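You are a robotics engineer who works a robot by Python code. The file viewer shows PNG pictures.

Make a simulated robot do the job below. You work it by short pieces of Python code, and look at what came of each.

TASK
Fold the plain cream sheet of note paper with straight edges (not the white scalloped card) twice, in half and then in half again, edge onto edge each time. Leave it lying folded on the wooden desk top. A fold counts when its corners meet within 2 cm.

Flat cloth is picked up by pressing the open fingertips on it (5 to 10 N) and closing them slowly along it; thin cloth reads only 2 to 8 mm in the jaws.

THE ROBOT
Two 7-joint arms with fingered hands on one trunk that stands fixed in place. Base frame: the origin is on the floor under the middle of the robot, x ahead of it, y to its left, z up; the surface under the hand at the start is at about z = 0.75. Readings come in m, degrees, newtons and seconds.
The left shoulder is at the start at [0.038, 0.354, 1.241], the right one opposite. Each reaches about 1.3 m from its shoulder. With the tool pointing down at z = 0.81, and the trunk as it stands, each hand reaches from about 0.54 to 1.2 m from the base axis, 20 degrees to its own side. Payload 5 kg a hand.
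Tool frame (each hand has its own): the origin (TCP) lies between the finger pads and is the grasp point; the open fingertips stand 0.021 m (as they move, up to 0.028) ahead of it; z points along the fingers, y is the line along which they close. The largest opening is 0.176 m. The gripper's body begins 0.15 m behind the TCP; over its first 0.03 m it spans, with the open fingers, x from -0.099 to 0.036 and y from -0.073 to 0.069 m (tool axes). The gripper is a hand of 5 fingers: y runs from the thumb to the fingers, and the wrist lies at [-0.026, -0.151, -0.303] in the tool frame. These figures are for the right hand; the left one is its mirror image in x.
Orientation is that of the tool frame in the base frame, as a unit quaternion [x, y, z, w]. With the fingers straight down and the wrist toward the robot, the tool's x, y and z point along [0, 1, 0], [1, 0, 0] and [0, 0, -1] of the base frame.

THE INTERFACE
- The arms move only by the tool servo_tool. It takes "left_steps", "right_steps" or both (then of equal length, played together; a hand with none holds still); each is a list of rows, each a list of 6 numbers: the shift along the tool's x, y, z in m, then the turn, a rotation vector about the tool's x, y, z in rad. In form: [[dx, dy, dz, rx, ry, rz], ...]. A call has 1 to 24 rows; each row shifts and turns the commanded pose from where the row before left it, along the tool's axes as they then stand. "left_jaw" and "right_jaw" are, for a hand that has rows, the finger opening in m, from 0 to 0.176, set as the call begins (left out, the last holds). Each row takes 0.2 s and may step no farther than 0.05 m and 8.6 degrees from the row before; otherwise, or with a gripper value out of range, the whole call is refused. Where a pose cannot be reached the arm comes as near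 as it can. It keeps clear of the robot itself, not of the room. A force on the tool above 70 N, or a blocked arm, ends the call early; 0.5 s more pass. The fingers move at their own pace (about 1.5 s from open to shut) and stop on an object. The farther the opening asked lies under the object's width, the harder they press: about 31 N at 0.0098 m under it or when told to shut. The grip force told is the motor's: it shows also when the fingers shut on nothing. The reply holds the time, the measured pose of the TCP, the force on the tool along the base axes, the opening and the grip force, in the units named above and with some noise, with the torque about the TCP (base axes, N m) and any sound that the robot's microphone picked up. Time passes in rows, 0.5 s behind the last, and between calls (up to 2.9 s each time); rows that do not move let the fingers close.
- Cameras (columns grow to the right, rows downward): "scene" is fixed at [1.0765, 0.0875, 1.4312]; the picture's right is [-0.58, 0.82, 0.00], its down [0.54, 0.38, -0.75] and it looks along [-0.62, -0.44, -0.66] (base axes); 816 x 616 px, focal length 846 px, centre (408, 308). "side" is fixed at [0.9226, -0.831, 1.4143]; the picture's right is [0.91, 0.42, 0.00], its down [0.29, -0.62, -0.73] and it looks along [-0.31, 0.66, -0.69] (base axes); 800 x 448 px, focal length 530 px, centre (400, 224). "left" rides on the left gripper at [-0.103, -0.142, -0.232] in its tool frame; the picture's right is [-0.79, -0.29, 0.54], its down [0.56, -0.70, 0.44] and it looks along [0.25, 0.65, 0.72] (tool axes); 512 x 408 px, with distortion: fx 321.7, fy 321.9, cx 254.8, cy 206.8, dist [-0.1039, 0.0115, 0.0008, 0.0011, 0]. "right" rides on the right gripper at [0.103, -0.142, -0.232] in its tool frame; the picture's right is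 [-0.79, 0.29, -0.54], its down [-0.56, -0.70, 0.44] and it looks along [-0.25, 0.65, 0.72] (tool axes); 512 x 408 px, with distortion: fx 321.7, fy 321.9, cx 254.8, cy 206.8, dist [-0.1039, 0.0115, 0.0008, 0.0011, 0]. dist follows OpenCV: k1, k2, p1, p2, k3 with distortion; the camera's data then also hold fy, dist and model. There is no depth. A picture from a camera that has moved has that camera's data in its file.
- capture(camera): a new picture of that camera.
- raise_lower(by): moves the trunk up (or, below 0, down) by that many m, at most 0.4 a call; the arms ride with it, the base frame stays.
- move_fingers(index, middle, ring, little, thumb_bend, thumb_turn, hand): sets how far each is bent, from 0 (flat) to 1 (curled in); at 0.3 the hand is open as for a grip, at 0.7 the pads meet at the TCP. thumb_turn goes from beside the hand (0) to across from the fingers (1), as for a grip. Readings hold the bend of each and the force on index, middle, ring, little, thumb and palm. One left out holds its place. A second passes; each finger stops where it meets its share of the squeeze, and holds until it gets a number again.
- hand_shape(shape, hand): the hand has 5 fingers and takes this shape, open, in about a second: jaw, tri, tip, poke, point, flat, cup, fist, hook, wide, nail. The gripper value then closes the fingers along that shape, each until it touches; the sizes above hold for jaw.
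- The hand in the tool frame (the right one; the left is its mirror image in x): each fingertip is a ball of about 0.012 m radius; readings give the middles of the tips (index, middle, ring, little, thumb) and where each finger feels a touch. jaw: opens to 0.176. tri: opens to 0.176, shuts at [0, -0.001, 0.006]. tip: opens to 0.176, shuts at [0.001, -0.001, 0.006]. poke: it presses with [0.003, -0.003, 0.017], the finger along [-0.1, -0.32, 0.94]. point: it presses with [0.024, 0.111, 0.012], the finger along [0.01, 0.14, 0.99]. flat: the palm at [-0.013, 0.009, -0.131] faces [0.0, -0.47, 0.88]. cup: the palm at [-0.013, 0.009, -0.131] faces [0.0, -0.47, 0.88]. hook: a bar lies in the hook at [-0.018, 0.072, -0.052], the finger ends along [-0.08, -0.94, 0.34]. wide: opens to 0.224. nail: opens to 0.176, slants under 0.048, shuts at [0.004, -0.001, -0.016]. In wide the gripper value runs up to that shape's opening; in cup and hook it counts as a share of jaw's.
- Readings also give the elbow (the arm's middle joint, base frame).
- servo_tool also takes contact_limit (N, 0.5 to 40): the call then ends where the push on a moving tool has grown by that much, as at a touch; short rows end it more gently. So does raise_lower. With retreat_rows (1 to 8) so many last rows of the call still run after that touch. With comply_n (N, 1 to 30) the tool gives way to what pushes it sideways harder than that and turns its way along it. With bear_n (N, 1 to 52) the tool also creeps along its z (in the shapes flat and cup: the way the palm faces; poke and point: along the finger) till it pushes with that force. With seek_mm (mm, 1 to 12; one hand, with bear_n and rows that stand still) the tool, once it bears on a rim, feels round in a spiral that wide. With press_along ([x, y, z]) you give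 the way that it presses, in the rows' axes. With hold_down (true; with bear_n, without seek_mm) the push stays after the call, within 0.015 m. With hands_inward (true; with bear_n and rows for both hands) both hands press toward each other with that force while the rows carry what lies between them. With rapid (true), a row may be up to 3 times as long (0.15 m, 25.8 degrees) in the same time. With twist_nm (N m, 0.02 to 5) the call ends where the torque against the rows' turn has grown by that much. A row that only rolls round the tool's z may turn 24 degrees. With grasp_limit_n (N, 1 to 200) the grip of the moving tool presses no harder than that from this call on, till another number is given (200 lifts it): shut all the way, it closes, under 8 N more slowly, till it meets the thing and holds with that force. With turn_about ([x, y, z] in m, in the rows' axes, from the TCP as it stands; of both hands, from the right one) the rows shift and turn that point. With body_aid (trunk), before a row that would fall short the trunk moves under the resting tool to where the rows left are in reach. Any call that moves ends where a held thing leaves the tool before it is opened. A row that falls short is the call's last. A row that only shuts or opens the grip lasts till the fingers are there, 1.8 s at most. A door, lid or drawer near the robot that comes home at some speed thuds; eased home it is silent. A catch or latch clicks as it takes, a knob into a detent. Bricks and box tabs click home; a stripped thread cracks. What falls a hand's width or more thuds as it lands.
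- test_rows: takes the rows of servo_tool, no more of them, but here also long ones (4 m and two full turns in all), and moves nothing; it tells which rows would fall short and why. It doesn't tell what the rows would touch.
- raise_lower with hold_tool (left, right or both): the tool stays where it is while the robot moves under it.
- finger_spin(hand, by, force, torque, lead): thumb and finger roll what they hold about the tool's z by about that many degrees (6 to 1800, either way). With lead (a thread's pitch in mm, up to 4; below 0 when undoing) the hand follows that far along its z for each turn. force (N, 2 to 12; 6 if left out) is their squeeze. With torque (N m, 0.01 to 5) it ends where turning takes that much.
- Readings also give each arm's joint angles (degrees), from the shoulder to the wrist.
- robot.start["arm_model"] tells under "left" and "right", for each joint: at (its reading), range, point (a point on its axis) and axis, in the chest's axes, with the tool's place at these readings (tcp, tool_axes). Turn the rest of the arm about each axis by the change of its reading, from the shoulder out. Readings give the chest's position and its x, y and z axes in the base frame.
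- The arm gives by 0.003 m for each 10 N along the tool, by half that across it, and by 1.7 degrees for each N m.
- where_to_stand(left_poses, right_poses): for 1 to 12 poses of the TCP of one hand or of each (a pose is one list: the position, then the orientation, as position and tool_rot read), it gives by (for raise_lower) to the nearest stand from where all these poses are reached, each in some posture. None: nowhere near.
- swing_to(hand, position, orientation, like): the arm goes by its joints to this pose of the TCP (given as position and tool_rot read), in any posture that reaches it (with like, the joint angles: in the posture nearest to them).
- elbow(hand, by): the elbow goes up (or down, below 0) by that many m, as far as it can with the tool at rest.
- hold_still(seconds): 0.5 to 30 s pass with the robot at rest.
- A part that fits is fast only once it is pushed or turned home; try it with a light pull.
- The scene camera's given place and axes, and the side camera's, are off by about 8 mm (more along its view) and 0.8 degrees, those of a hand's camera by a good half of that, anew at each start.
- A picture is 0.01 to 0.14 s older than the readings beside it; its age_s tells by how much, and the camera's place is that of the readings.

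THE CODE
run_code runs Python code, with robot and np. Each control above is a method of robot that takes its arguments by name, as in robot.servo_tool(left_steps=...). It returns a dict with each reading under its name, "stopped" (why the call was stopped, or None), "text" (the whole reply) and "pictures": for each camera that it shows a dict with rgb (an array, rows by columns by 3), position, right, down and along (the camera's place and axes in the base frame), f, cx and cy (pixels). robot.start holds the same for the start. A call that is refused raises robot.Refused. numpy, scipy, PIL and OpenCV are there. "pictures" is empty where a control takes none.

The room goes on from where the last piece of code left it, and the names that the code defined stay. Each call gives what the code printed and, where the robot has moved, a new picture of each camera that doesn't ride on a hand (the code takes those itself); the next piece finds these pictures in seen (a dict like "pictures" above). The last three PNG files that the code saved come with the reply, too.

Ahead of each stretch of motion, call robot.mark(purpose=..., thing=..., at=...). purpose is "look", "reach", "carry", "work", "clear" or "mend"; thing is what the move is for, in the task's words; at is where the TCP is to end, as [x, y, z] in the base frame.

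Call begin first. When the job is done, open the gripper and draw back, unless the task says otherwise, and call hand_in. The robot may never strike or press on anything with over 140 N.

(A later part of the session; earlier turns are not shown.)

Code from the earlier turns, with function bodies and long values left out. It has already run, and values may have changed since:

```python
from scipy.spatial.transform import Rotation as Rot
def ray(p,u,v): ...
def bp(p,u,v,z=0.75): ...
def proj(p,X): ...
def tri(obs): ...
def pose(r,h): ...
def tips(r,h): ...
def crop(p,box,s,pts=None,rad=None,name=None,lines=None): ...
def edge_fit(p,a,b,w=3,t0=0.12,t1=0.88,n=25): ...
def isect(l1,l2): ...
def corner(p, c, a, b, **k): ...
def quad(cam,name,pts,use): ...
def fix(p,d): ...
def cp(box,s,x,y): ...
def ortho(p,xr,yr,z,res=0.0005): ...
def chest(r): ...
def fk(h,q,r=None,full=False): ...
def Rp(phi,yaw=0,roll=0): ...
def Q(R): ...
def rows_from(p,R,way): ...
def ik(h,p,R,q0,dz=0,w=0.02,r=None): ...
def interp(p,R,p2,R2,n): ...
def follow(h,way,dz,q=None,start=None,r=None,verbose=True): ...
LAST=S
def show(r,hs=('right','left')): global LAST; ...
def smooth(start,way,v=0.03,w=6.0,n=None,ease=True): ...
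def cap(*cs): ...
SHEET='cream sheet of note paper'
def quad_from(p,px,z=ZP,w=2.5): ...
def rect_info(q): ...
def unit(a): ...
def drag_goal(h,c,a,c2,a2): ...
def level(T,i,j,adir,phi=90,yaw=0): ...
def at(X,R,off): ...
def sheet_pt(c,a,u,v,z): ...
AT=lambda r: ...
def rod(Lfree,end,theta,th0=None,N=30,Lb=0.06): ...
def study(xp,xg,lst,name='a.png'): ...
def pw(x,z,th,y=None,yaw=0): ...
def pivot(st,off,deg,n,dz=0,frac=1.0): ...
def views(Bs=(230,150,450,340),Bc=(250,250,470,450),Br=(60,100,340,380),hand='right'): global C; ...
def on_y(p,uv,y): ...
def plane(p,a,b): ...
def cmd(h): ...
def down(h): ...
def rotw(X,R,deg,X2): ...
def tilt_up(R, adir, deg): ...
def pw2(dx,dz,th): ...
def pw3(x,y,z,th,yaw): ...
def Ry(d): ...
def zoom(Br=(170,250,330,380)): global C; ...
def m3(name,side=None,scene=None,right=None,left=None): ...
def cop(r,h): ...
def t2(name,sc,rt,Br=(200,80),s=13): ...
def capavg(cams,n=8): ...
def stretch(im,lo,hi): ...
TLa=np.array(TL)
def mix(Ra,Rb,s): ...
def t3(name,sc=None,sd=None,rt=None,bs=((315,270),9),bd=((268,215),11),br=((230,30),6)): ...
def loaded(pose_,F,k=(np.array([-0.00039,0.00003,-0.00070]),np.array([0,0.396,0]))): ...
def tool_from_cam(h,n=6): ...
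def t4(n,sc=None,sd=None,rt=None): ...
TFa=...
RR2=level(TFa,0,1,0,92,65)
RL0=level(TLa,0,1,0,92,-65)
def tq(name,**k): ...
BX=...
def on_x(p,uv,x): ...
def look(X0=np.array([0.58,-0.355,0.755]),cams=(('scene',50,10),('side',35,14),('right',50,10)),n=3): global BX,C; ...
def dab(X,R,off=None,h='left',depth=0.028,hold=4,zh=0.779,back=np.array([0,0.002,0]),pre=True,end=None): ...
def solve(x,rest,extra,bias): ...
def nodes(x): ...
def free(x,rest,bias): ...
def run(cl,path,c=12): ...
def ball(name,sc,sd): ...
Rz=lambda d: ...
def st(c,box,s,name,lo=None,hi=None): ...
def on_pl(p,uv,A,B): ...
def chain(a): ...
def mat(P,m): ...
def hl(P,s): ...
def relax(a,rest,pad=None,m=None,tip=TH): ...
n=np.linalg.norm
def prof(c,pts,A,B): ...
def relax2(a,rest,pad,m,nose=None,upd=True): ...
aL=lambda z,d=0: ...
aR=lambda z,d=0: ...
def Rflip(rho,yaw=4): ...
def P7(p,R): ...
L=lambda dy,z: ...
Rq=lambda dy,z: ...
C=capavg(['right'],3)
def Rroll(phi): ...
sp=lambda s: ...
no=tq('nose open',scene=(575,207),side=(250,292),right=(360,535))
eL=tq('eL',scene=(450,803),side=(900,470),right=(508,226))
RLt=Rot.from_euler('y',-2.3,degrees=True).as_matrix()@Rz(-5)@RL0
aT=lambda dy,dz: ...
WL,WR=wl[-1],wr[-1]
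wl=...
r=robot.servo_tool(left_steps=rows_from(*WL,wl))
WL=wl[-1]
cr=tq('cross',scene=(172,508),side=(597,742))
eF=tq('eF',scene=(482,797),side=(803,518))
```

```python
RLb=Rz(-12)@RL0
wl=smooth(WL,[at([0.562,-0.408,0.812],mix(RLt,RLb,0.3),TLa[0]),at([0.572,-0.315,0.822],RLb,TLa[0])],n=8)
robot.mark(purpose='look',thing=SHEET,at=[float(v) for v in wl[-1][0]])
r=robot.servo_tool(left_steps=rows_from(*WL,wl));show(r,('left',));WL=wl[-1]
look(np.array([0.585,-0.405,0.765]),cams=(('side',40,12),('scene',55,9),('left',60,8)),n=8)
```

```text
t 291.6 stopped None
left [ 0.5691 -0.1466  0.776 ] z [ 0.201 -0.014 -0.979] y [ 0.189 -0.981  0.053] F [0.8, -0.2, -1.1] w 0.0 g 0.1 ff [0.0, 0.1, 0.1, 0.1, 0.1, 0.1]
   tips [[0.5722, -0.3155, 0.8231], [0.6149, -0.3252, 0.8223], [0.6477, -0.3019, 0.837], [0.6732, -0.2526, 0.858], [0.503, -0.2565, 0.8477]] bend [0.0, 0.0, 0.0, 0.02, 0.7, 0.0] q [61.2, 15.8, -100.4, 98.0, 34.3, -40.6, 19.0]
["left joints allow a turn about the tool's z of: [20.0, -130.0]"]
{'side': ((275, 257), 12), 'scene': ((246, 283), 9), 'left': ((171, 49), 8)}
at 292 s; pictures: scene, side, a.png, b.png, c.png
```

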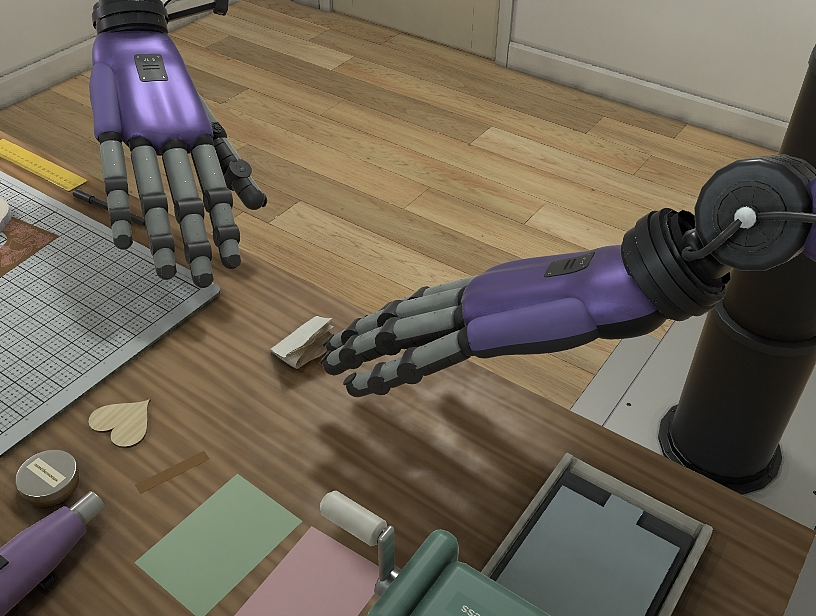

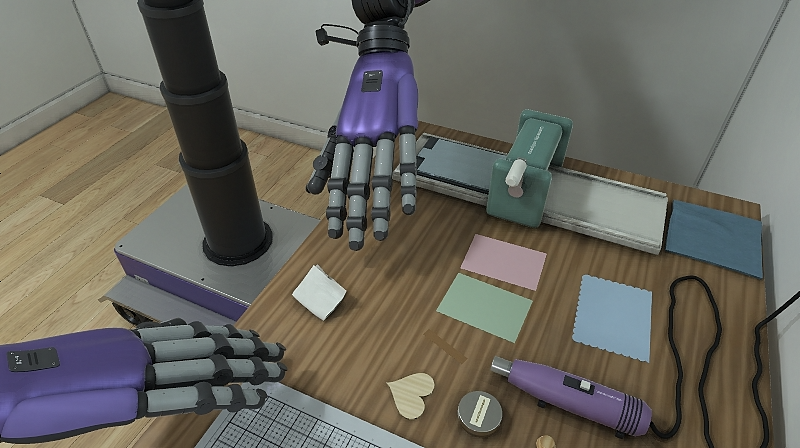

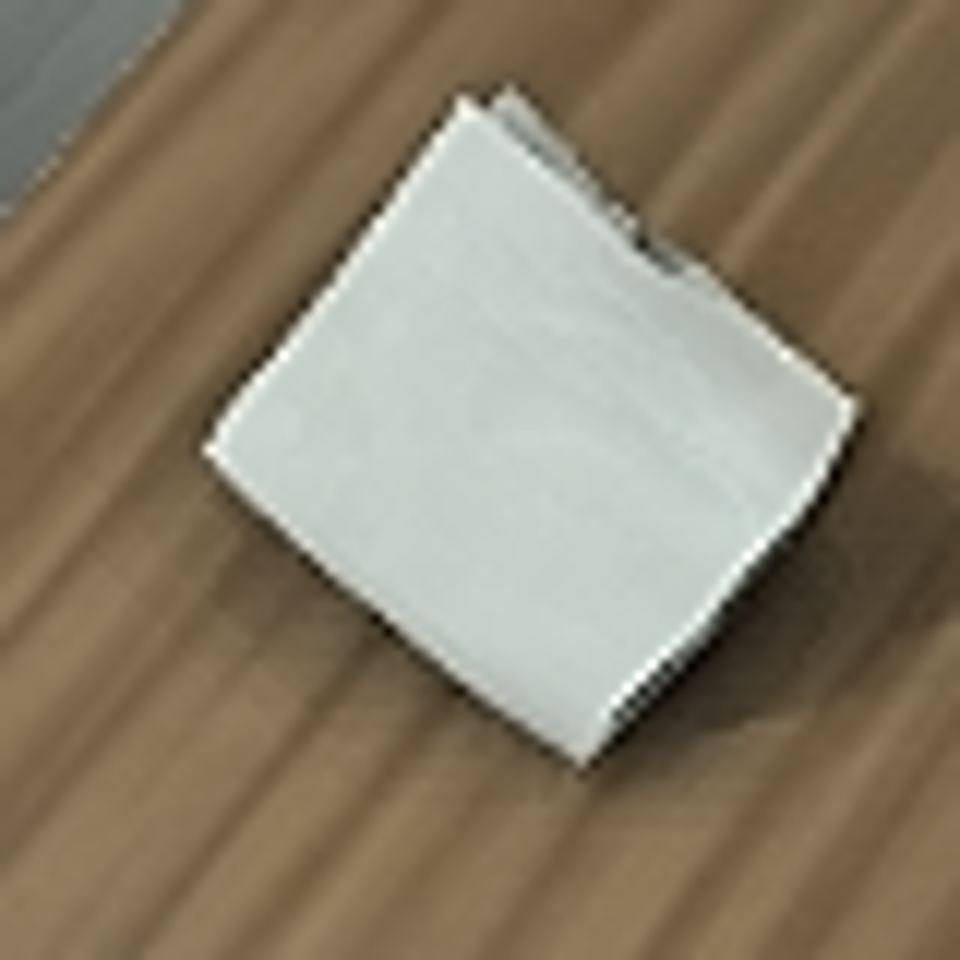

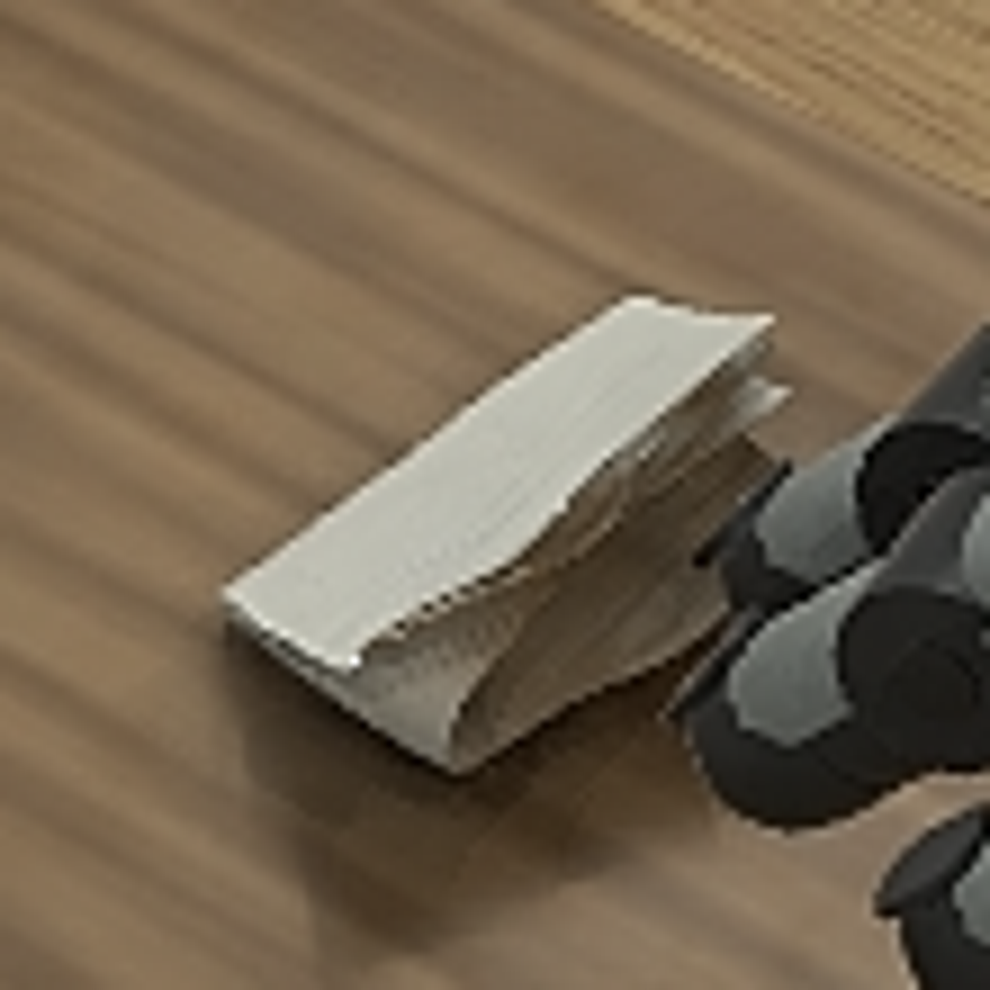

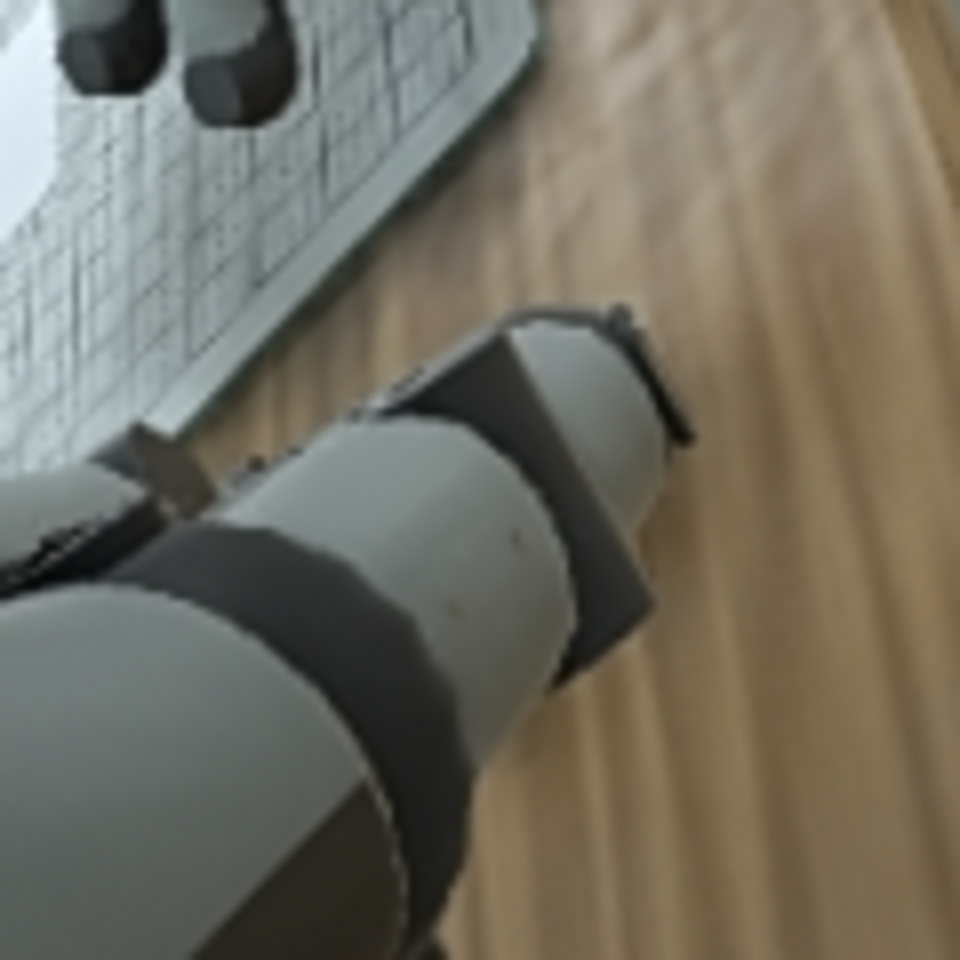

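```python
cr=tq('cross',scene=(220,598),side=(585,768))
no=tq('nose open',scene=(632,296),side=(202,450))
c1=tq('c1',scene=(777,316),side=(462,95))
c2=tq('c2',scene=(772,340),side=(512,85))
eL=tq('eL',scene=(358,668),side=(864,402))
def ondist(c,uv,A,L_):
    o,d=ray(C[c],*cp(*BX[c],*uv));d=d/np.linalg.norm(d);b=(A-o)@d;q=b*b-((A-o)@(A-o)-L_*L_)
    return [(o+d*(b+s*np.sqrt(max(q,0)))).round(4).tolist() for s in(-1,1)],round(float(np.linalg.norm(o+d*b-A)),4)
print('eF',ondist('scene',(455,775),cr,0.047))
print('c3',ondist('scene',(795,390),no,0.049))
for z in(0.751,0.756,0.762):print(z,[bp(C['scene'],*cp(*BX['scene'],*uv),z).round(4).tolist() for uv in((455,775),(560,712),(660,665),(725,612),(745,435))])
Cr=capavg(['right'],5);C.update(Cr);uv=proj(C['right'],np.array([0.58,-0.405,0.765]))[0].astype(int);B=(int(uv[0])-45,int(uv[1])-45);BX['right']=(B,10)
crop(C['right'],(*B,B[0]+90,B[1]+90),10,name='b.png')
C.update(capavg(['scene'],20));st('scene',(268,310,340,374),14,'a.png',lo=20,hi=170)
```

```text
cross [ 0.6118 -0.4311  0.7537] [0.0004 0.0004]
nose open [ 0.547  -0.4157  0.7663] [0.0001 0.0001]
c1 [ 0.5655 -0.3734  0.8   ] [0.0007 0.0007]
c2 [ 0.5709 -0.37    0.8014] [0.0003 0.0003]
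eL [ 0.6308 -0.3861  0.7844] [0.0009 0.0009]
eF ([[0.6191, -0.3847, 0.7559], [0.5913, -0.4132, 0.7153]], 0.0374)
c3 ([[0.5636, -0.3736, 0.7851], [0.5173, -0.415, 0.7273]], 0.0245)
0.751 [[0.6158, -0.3881, 0.751], [0.5997, -0.3846, 0.751], [0.5859, -0.3797, 0.751], [0.5738, -0.3791, 0.751], [0.5468, -0.3979, 0.751]]
0.756 [[0.6192, -0.3846, 0.756], [0.6033, -0.3811, 0.756], [0.5896, -0.3763, 0.756], [0.5775, -0.3757, 0.756], [0.5507, -0.3943, 0.756]]
0.762 [[0.6233, -0.3804, 0.762], [0.6075, -0.377, 0.762], [0.594, -0.3721, 0.762], [0.582, -0.3715, 0.762], [0.5554, -0.39, 0.762]]
at 292 s; pictures: b.png, a.png
```

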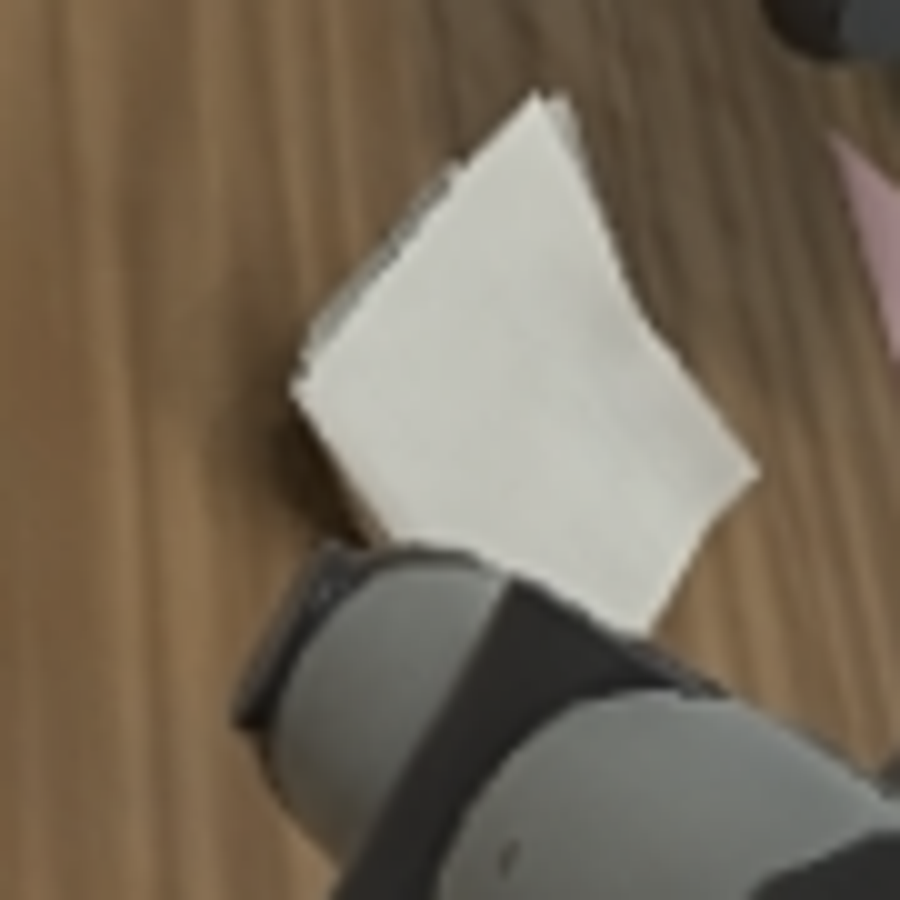

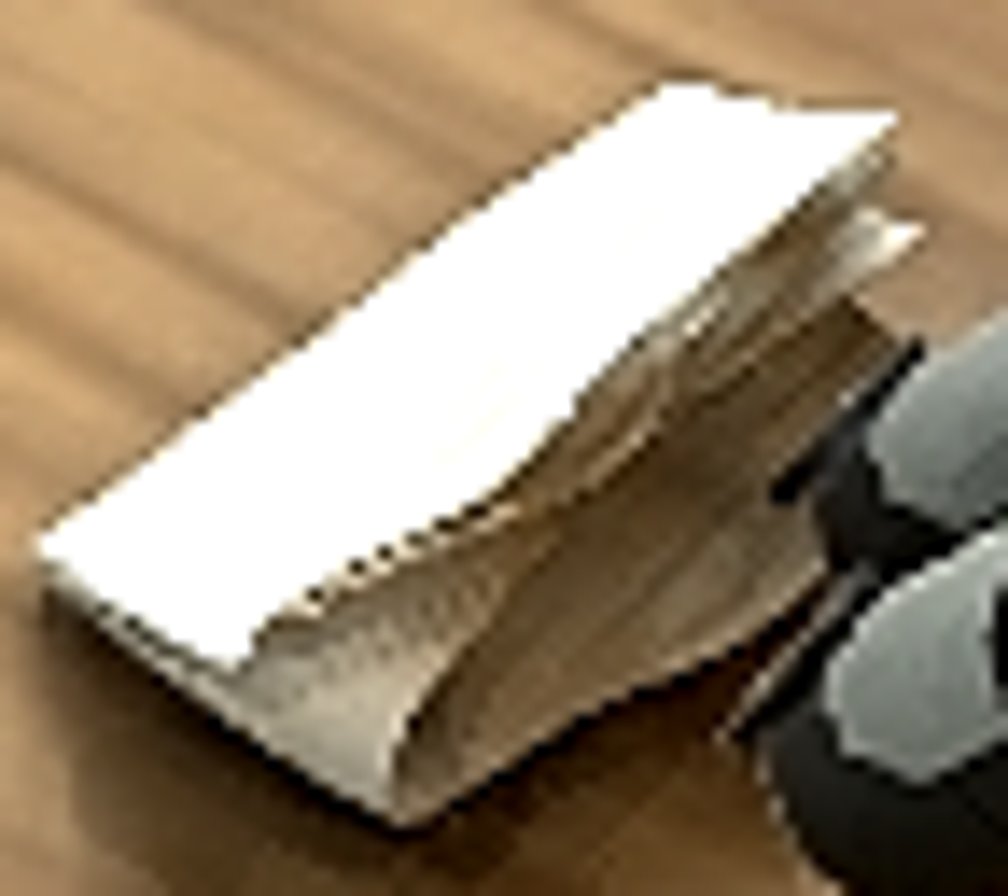

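```python
RLq=Rz(-13.4)@Rot.from_euler('x',15,degrees=True).as_matrix()@RL0
print((RLq@(TLa[:]-TLa[0]).T).T.round(4).tolist())
A=lambda x,y,z:at([x,y,z],RLq,TLa[0])
wl=smooth(WL,[A(0.575,-0.378,0.822),A(0.5745,-0.394,0.803)],n=9)
wl+=[A(0.5742,-0.3945,0.797),A(0.5735,-0.394,0.791),A(0.5725,-0.3925,0.785),A(0.5715,-0.3905,0.779),A(0.5705,-0.3885,0.773),A(0.5695,-0.3865,0.767),A(0.569,-0.3845,0.761),A(0.569,-0.383,0.755),A(0.569,-0.382,0.750),A(0.569,-0.3815,0.747)]
rl=rows_from(*WL,wl)
t=robot.test_rows(left_steps=rl)['text'];print(t[:300]);assert t.startswith('every row is in reach')
robot.mark(purpose='mend',thing=SHEET,at=[float(v) for v in A(0.569,-0.385,0.763)[0]])
r=robot.servo_tool(left_steps=rl);show(r,('left',));WL=wl[-1]
look(np.array([0.585,-0.395,0.755]),cams=(('side',35,14),('scene',50,10),('right',45,10)),n=8)
```

```text
[[0.0, 0.0, 0.0], [0.0424, -0.0101, 0.0], [0.0738, 0.0054, 0.0215], [0.0996, 0.0466, 0.056], [-0.0698, 0.0522, 0.0355]]
every row is in reach
left fingertips at the last pose, as now bent (base frame): [[0.571, -0.382, 0.747], [0.613, -0.393, 0.747], [0.645, -0.376, 0.768], [0.67, -0.334, 0.802], [0.501, -0.33, 0.783]]
t 295.8 stopped None
left [ 0.5723 -0.2118  0.7503] z [ 0.261  0.181 -0.948] y [ 0.172 -0.975 -0.138] F [0.7, 0.6, 9.0] w 0.1677 g 0.0 ff [0.0, 0.0, 0.0, 0.0, 0.0, 0.0]
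   tips [[0.5702, -0.3873, 0.7633], [0.6133, -0.3981, 0.7638], [0.645, -0.3783, 0.7826], [0.6697, -0.3349, 0.8147], [0.5005, -0.3323, 0.7941]] bend [0.0, 0.0, 0.0, 0.02, 0.7, 0.0] q [61.4, 1.2, -101.9, 86.1, 36.2, -52.5, 15.3]
["left joints allow a turn about the tool's z of: [70.0, -90.0]"]
{'side': ((284, 262), 14), 'scene': ((258, 297), 10), 'right': ((230, 30), 10)}
at 296 s; pictures: scene, side, a.png, b.png, c.png
```

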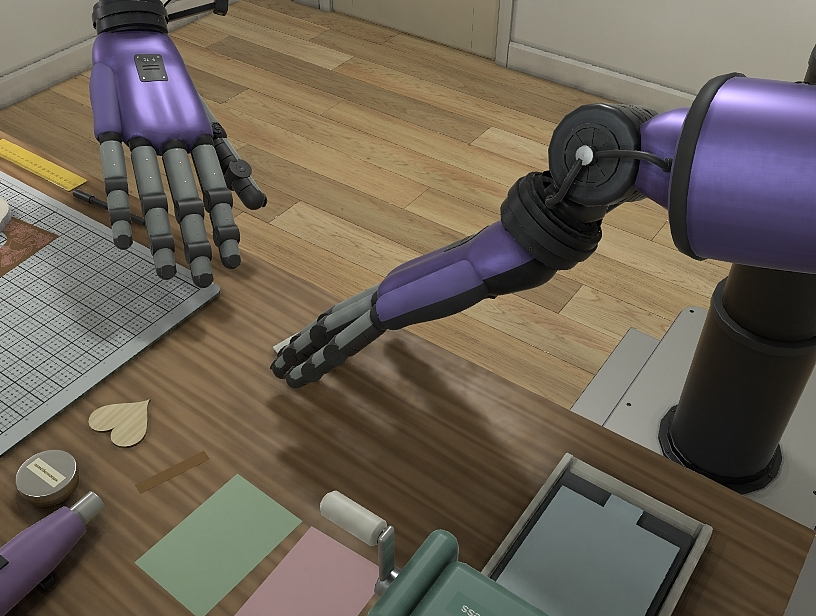

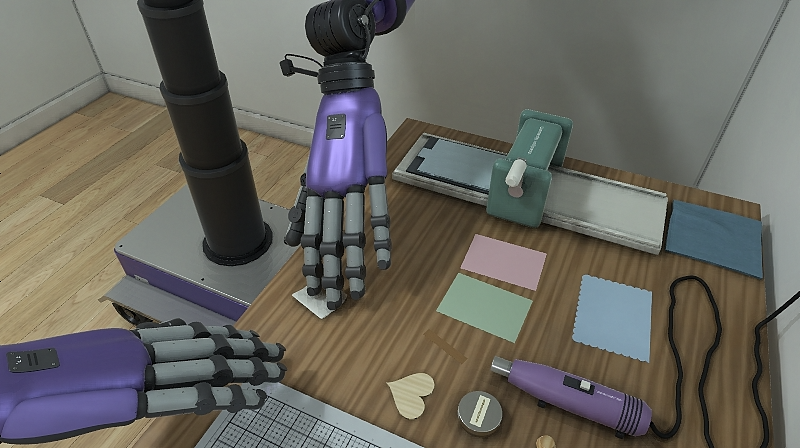

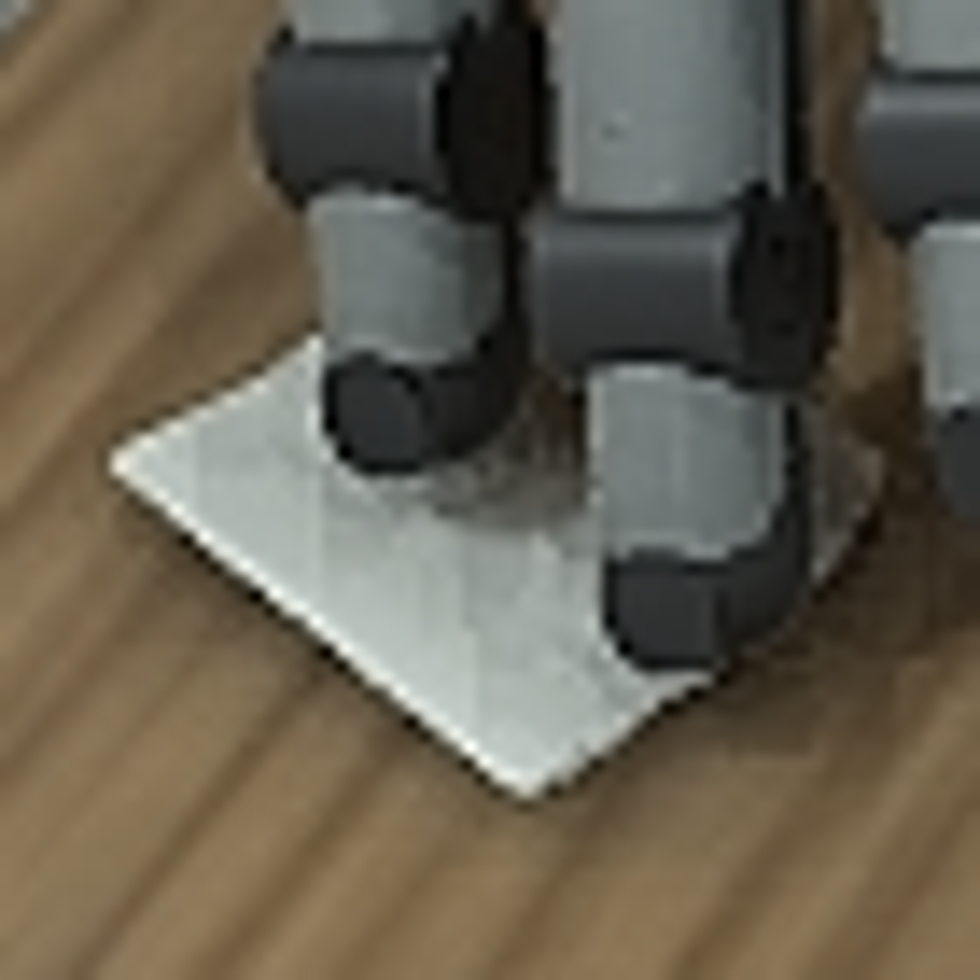

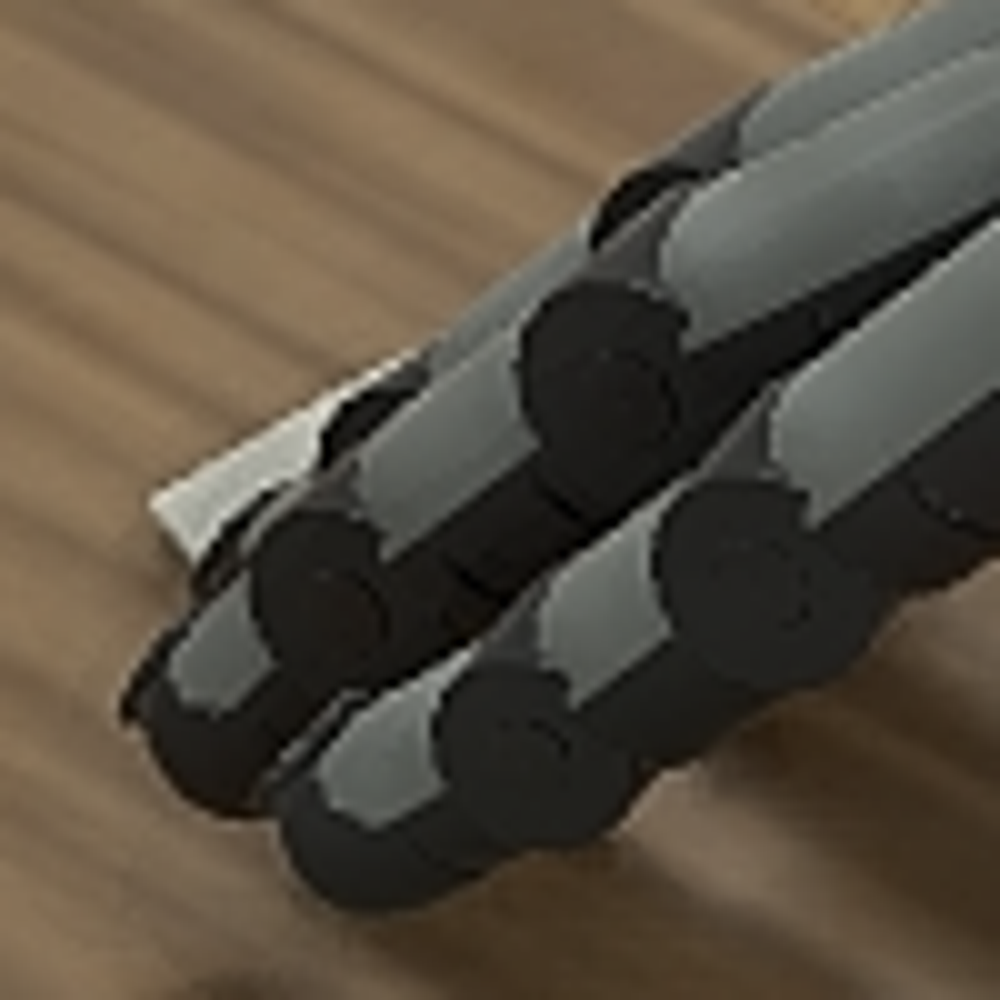

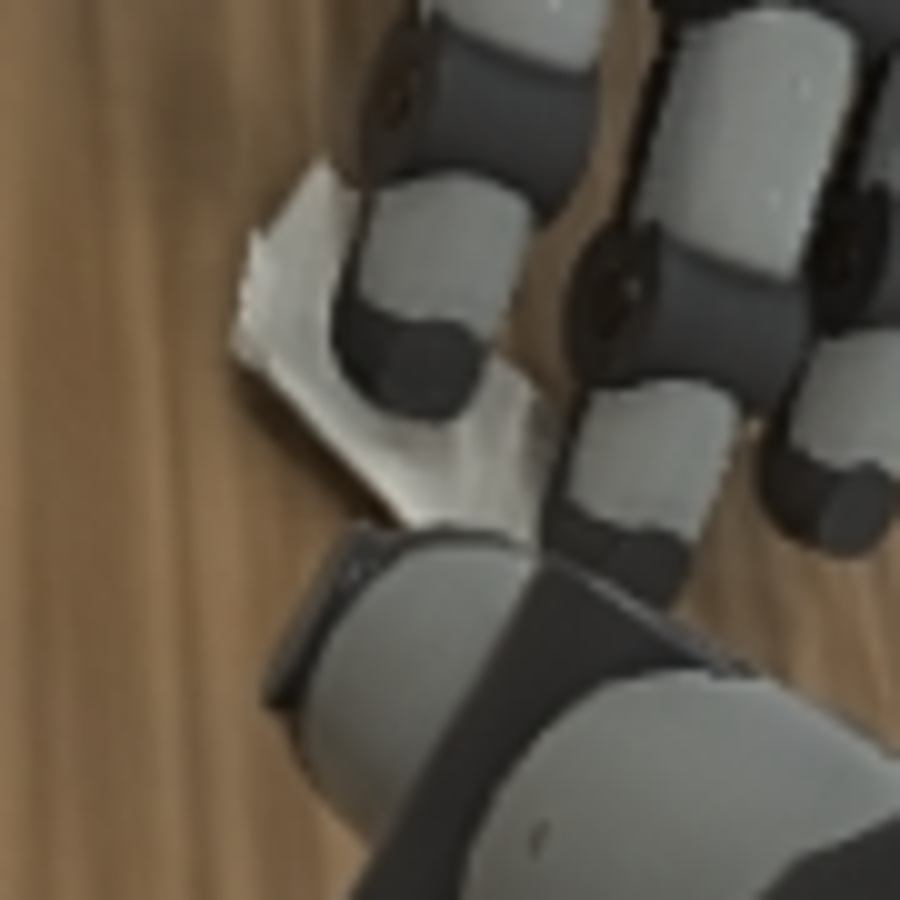

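```python
look(np.array([0.585,-0.40,0.755]),cams=(('scene',50,10),('side',35,14),('right',50,10)),n=4)
show(LAST)
```

```text
{'scene': ((255, 296), 10), 'side': ((283, 264), 14), 'right': ((225, 27), 10)}
t 295.8 stopped None
right [ 0.5111 -0.694   0.7577] z [ 0.193 -0.042 -0.98 ] y [0.451 0.891 0.05 ] F [0.2, 0.0, 0.3] w 0.1682 g 0.0 ff [0.0, 0.0, 0.0, 0.1, 0.1, 0.1]
   tips [[0.5603, -0.5336, 0.8043], [0.6054, -0.5352, 0.8035], [0.631, -0.5655, 0.8185], [0.6428, -0.616, 0.8454], [0.4781, -0.5698, 0.8292]] bend [0.0, 0.0, 0.0, 0.0, 0.7, 0.0] q [-19.6, 48.7, 15.9, 93.2, 89.5, -64.0, -86.0]
left [ 0.5723 -0.2118  0.7503] z [ 0.261  0.181 -0.948] y [ 0.172 -0.975 -0.138] F [0.7, 0.6, 9.0] w 0.1677 g 0.0 ff [0.0, 0.0, 0.0, 0.0, 0.0, 0.0]
   tips [[0.5702, -0.3873, 0.7633], [0.6133, -0.3981, 0.7638], [0.645, -0.3783, 0.7826], [0.6697, -0.3349, 0.8147], [0.5005, -0.3323, 0.7941]] bend [0.0, 0.0, 0.0, 0.02, 0.7, 0.0] q [61.4, 1.2, -101.9, 86.1, 36.2, -52.5, 15.3]
["left joints allow a turn about the tool's z of: [70.0, -90.0]"]
at 296 s; pictures: a.png, b.png, c.png
```

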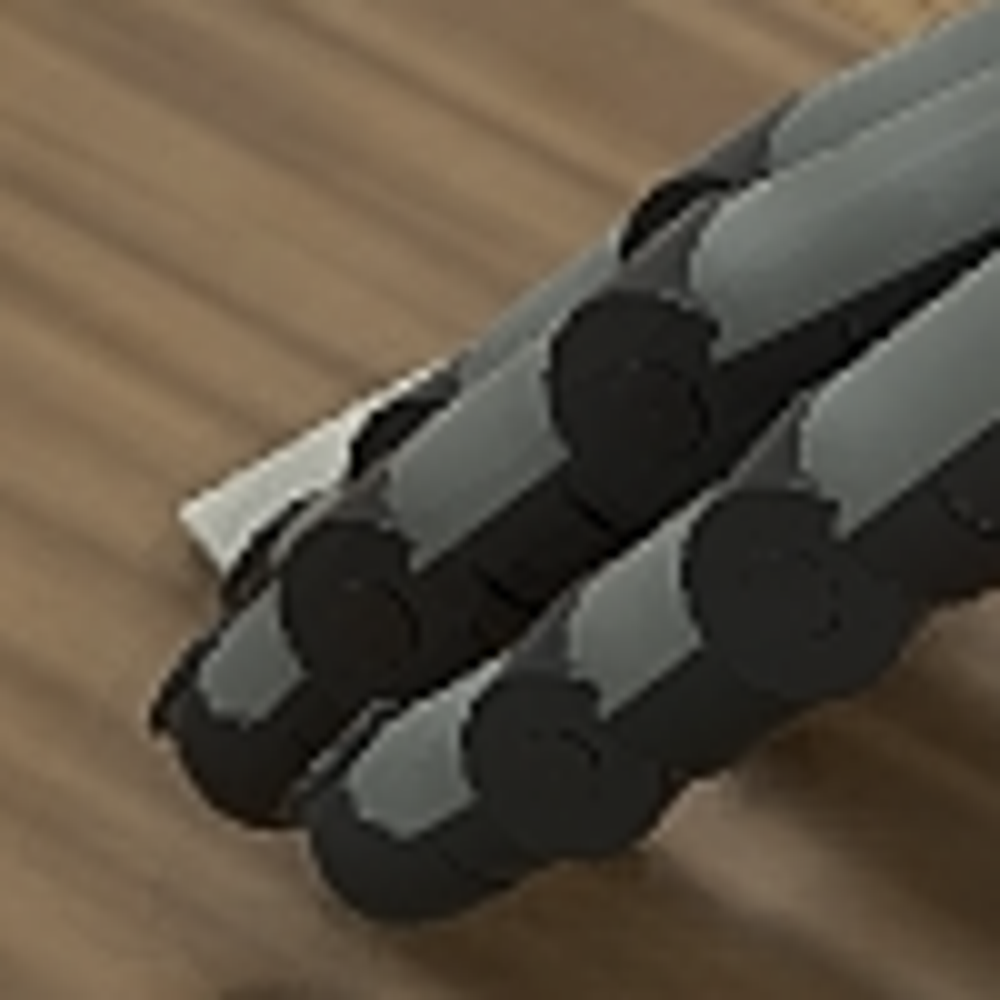

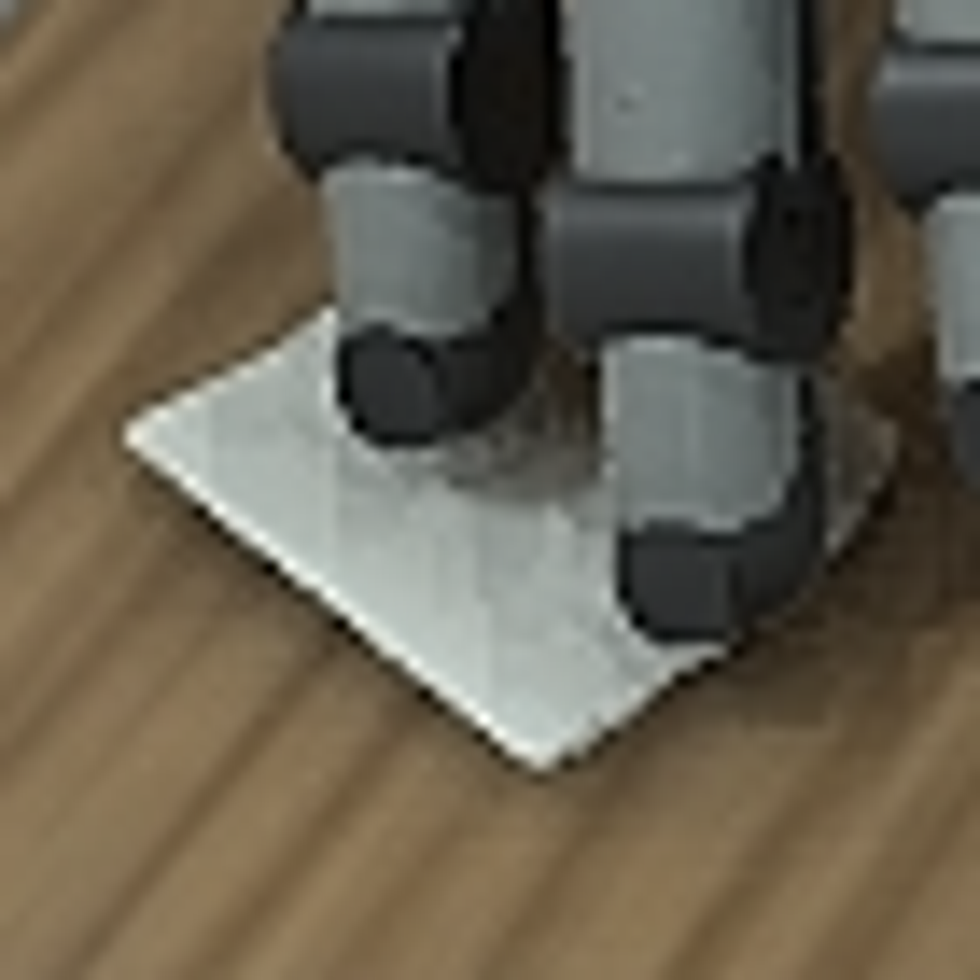

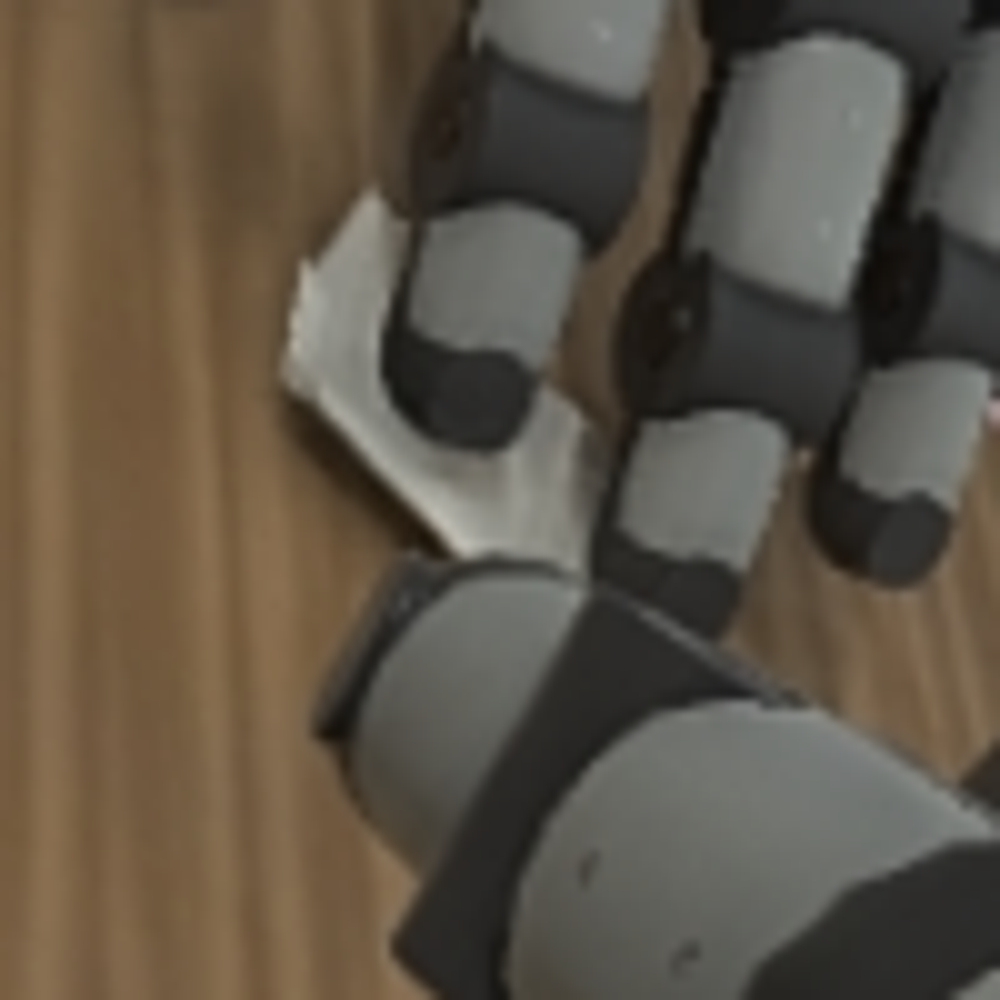

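```python
cross=tq('cross',scene=(180,515),side=(540,770))
no=tq('nose open',side=(122,435),right=(282,378))
for z in (0.753,0.756,0.759):
    print(z,'no side',bp(C['side'],*cp(*BX['side'],122,435),z).round(4),'cross side',bp(C['side'],*cp(*BX['side'],540,770),z).round(4),'cross scene',bp(C['scene'],*cp(*BX['scene'],180,515),z).round(4),'scene nose pt',bp(C['scene'],*cp(*BX['scene'],440,362),z).round(4))
    print('   eL',bp(C['side'],*cp(*BX['side'],900,430),z).round(4),'c1',bp(C['right'],*cp(*BX['right'],375,188),z).round(4),'no right',bp(C['right'],*cp(*BX['right'],282,378),z).round(4),'notch',bp(C['right'],*cp(*BX['right'],303,262),z).round(4))
st('right',(245,40,295,90),20,'a.png',60,230) if False else None
```

```text
cross [ 0.6079 -0.4301  0.7548] [0.0001 0.0001]
nose open [ 0.5397 -0.4081  0.754 ] [0.001 0.001]
0.753 no side [ 0.5398 -0.4084  0.753 ] cross side [ 0.607 -0.429  0.753] cross scene [ 0.6067 -0.4314  0.753 ] scene nose pt [ 0.5698 -0.4239  0.753 ]
   eL [ 0.6198 -0.3711  0.753 ] c1 [ 0.5665 -0.3423  0.753 ] no right [ 0.5411 -0.4044  0.753 ] notch [ 0.5482 -0.3747  0.753 ]
0.756 no side [ 0.5416 -0.4103  0.756 ] cross side [ 0.6084 -0.4308  0.756 ] cross scene [ 0.6088 -0.4291  0.756 ] scene nose pt [ 0.5721 -0.4217  0.756 ]
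   eL [ 0.6212 -0.3732  0.756 ] c1 [ 0.5627 -0.3487  0.756 ] no right [ 0.5377 -0.4099  0.756 ] notch [ 0.5447 -0.3805  0.756 ]
0.759 no side [ 0.5433 -0.4122  0.759 ] cross side [ 0.6098 -0.4326  0.759 ] cross scene [ 0.6109 -0.4268  0.759 ] scene nose pt [ 0.5744 -0.4194  0.759 ]
   eL [ 0.6226 -0.3752  0.759 ] c1 [ 0.5589 -0.3551  0.759 ] no right [ 0.5343 -0.4153  0.759 ] notch [ 0.5411 -0.3864  0.759 ]
at 296 s; pictures: none, as the robot has not moved
```

```python
O=np.array([0.540,-0.4085,0]);e=np.array([0.068,-0.0215,0]);e/=n(e);d=np.array([-e[1],e[0],0])
def ed(X): X=np.array(X)-O;return np.round([X@e*1000,X@d*1000,(X[2]-0.75)*1000],1)
for t in tips(LAST,'left')[:2]: print('left',ed(t))
RB=Rz(-19.5)@RR2
def B(s,z,l=0.053): 
    X=O+l*e+s*d;X[2]=z;return at(X,RB,TFa[1])
p,R=B(-0.0115,0.748)
T=p+TFa@R.T
for t in T: print('right',ed(t),t.round(4))
way=smooth(WR,[B(-0.022,0.785),B(-0.0125,0.766)],n=9)+[B(-0.0118,0.760),B(-0.0115,0.755),B(-0.0115,0.751),B(-0.0115,0.748)]
rows=rows_from(*WR,way)
print(robot.test_rows(right_steps=rows)['text'])
for p_,R_ in way: print(ed(p_+R_@TFa[0]),ed(p_+R_@TFa[1]))
```

```text
left [22.4 29.3 13.3]
left [66.7 32.  13.8]
right [  8.7 -10.   -2. ] [ 0.5453 -0.4206  0.748 ]
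right [ 53.  -11.5  -2. ] [ 0.5871 -0.4354  0.748 ]
right [ 78.3 -40.3  12.1] [ 0.6025 -0.4705  0.7621]
right [ 93.6 -91.3  38.2] [ 0.6017 -0.5238  0.7882]
right [-72.1 -49.9  23.4] [ 0.4562 -0.4343  0.7734]
every row is in reach
right fingertips at the last pose, as now bent (base frame): [[0.545, -0.421, 0.748], [0.588, -0.435, 0.748], [0.604, -0.471, 0.762], [0.602, -0.523, 0.789], [0.456, -0.435, 0.773]]
[  47.9 -100.9   54.9] [ 91.5 -92.4  54.9]
[ 39.6 -87.4  54.2] [ 83.5 -81.1  54.2]
[ 31.3 -72.9  52.7] [ 75.5 -69.1  52.7]
[ 24.  -58.8  50.2] [ 68.3 -57.1  50.2]
[ 17.9 -45.7  46.6] [ 62.3 -45.7  46.6]
[ 13.3 -34.   42.1] [ 57.6 -35.   42.1]
[  9.8 -23.9  37. ] [ 54.1 -25.4  37. ]
[  8.  -16.1  28.7] [ 52.3 -17.6  28.7]
[  8.7 -11.   16. ] [ 53.  -12.5  16. ]
[  8.7 -10.3  10. ] [ 53.  -11.8  10. ]
[  8.7 -10.    5. ] [ 53.  -11.5   5. ]
[  8.7 -10.    1. ] [ 53.  -11.5   1. ]
[  8.7 -10.   -2. ] [ 53.  -11.5  -2. ]
at 296 s; pictures: scene, side
```

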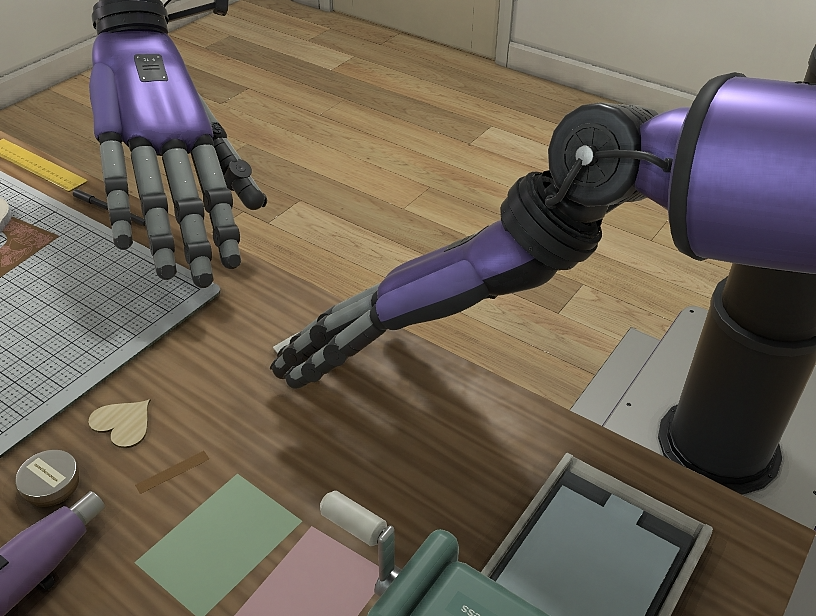

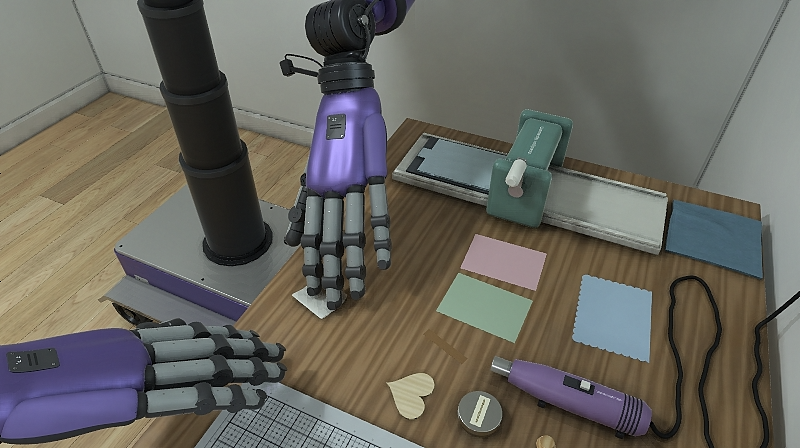

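```python
RB=Rz(-17.5)@RR2
way=smooth(WR,[B(-0.022,0.785),B(-0.0125,0.766)],n=9)+[B(-0.0120,0.760),B(-0.0117,0.755),B(-0.0117,0.751),B(-0.0117,0.748)]
rows=rows_from(*WR,way)+[[0]*6]*2
robot.mark(purpose='mend',thing=SHEET,at=[float(v) for v in way[-1][0]])
r=show(robot.servo_tool(right_steps=rows));WR=way[-1]
for h in ('left','right'):
    for t in tips(LAST,h)[:2]: print(h,ed(t))
look(np.array([0.58,-0.40,0.755]),cams=(('scene',50,10),('side',35,14),('right',50,10)),n=3)
```

```text
t 299.3 stopped None
right [ 0.4611 -0.5672  0.7055] z [ 0.208 -0.056 -0.976] y [0.641 0.762 0.093] F [-1.7, -3.1, 8.2] w 0.0001 g 0.1 ff [4.5, 2.6, 0.0, 0.0, 0.1, 0.0]
   tips [[0.5447, -0.4227, 0.7589], [0.5873, -0.4343, 0.7608], [0.6053, -0.4717, 0.7738], [0.6043, -0.5244, 0.799], [0.4552, -0.441, 0.7807]] bend [0.0, 0.0, 0.0, 0.0, 0.7, 0.0] q [-30.3, 38.0, 13.4, 108.3, 72.5, -48.1, -67.0]
left [ 0.5721 -0.2124  0.7505] z [ 0.261  0.181 -0.948] y [ 0.174 -0.975 -0.138] F [1.3, 0.6, 9.3] w 0.1677 g 0.1 ff [0.0, 0.0, 0.0, 0.0, 0.1, 0.0]
   tips [[0.5696, -0.3866, 0.7619], [0.6127, -0.398, 0.7634], [0.6451, -0.3787, 0.7829], [0.6698, -0.3353, 0.8149], [0.5005, -0.333, 0.7943]] bend [0.0, 0.0, 0.0, 0.02, 0.7, 0.0] q [61.3, 1.4, -101.8, 86.2, 35.9, -52.4, 15.5]
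["right joints allow a turn about the tool's z of: [70.0, -230.0]"]
left [21.6 29.8 11.9]
left [66.1 32.  13.4]
right [  8.7 -12.1   8.9]
right [ 52.9 -10.4  10.8]
{'scene': ((258, 293), 10), 'side': ((280, 263), 14), 'right': ((264, 67), 10)}
at 299 s; pictures: scene, side, a.png, b.png, c.png
```

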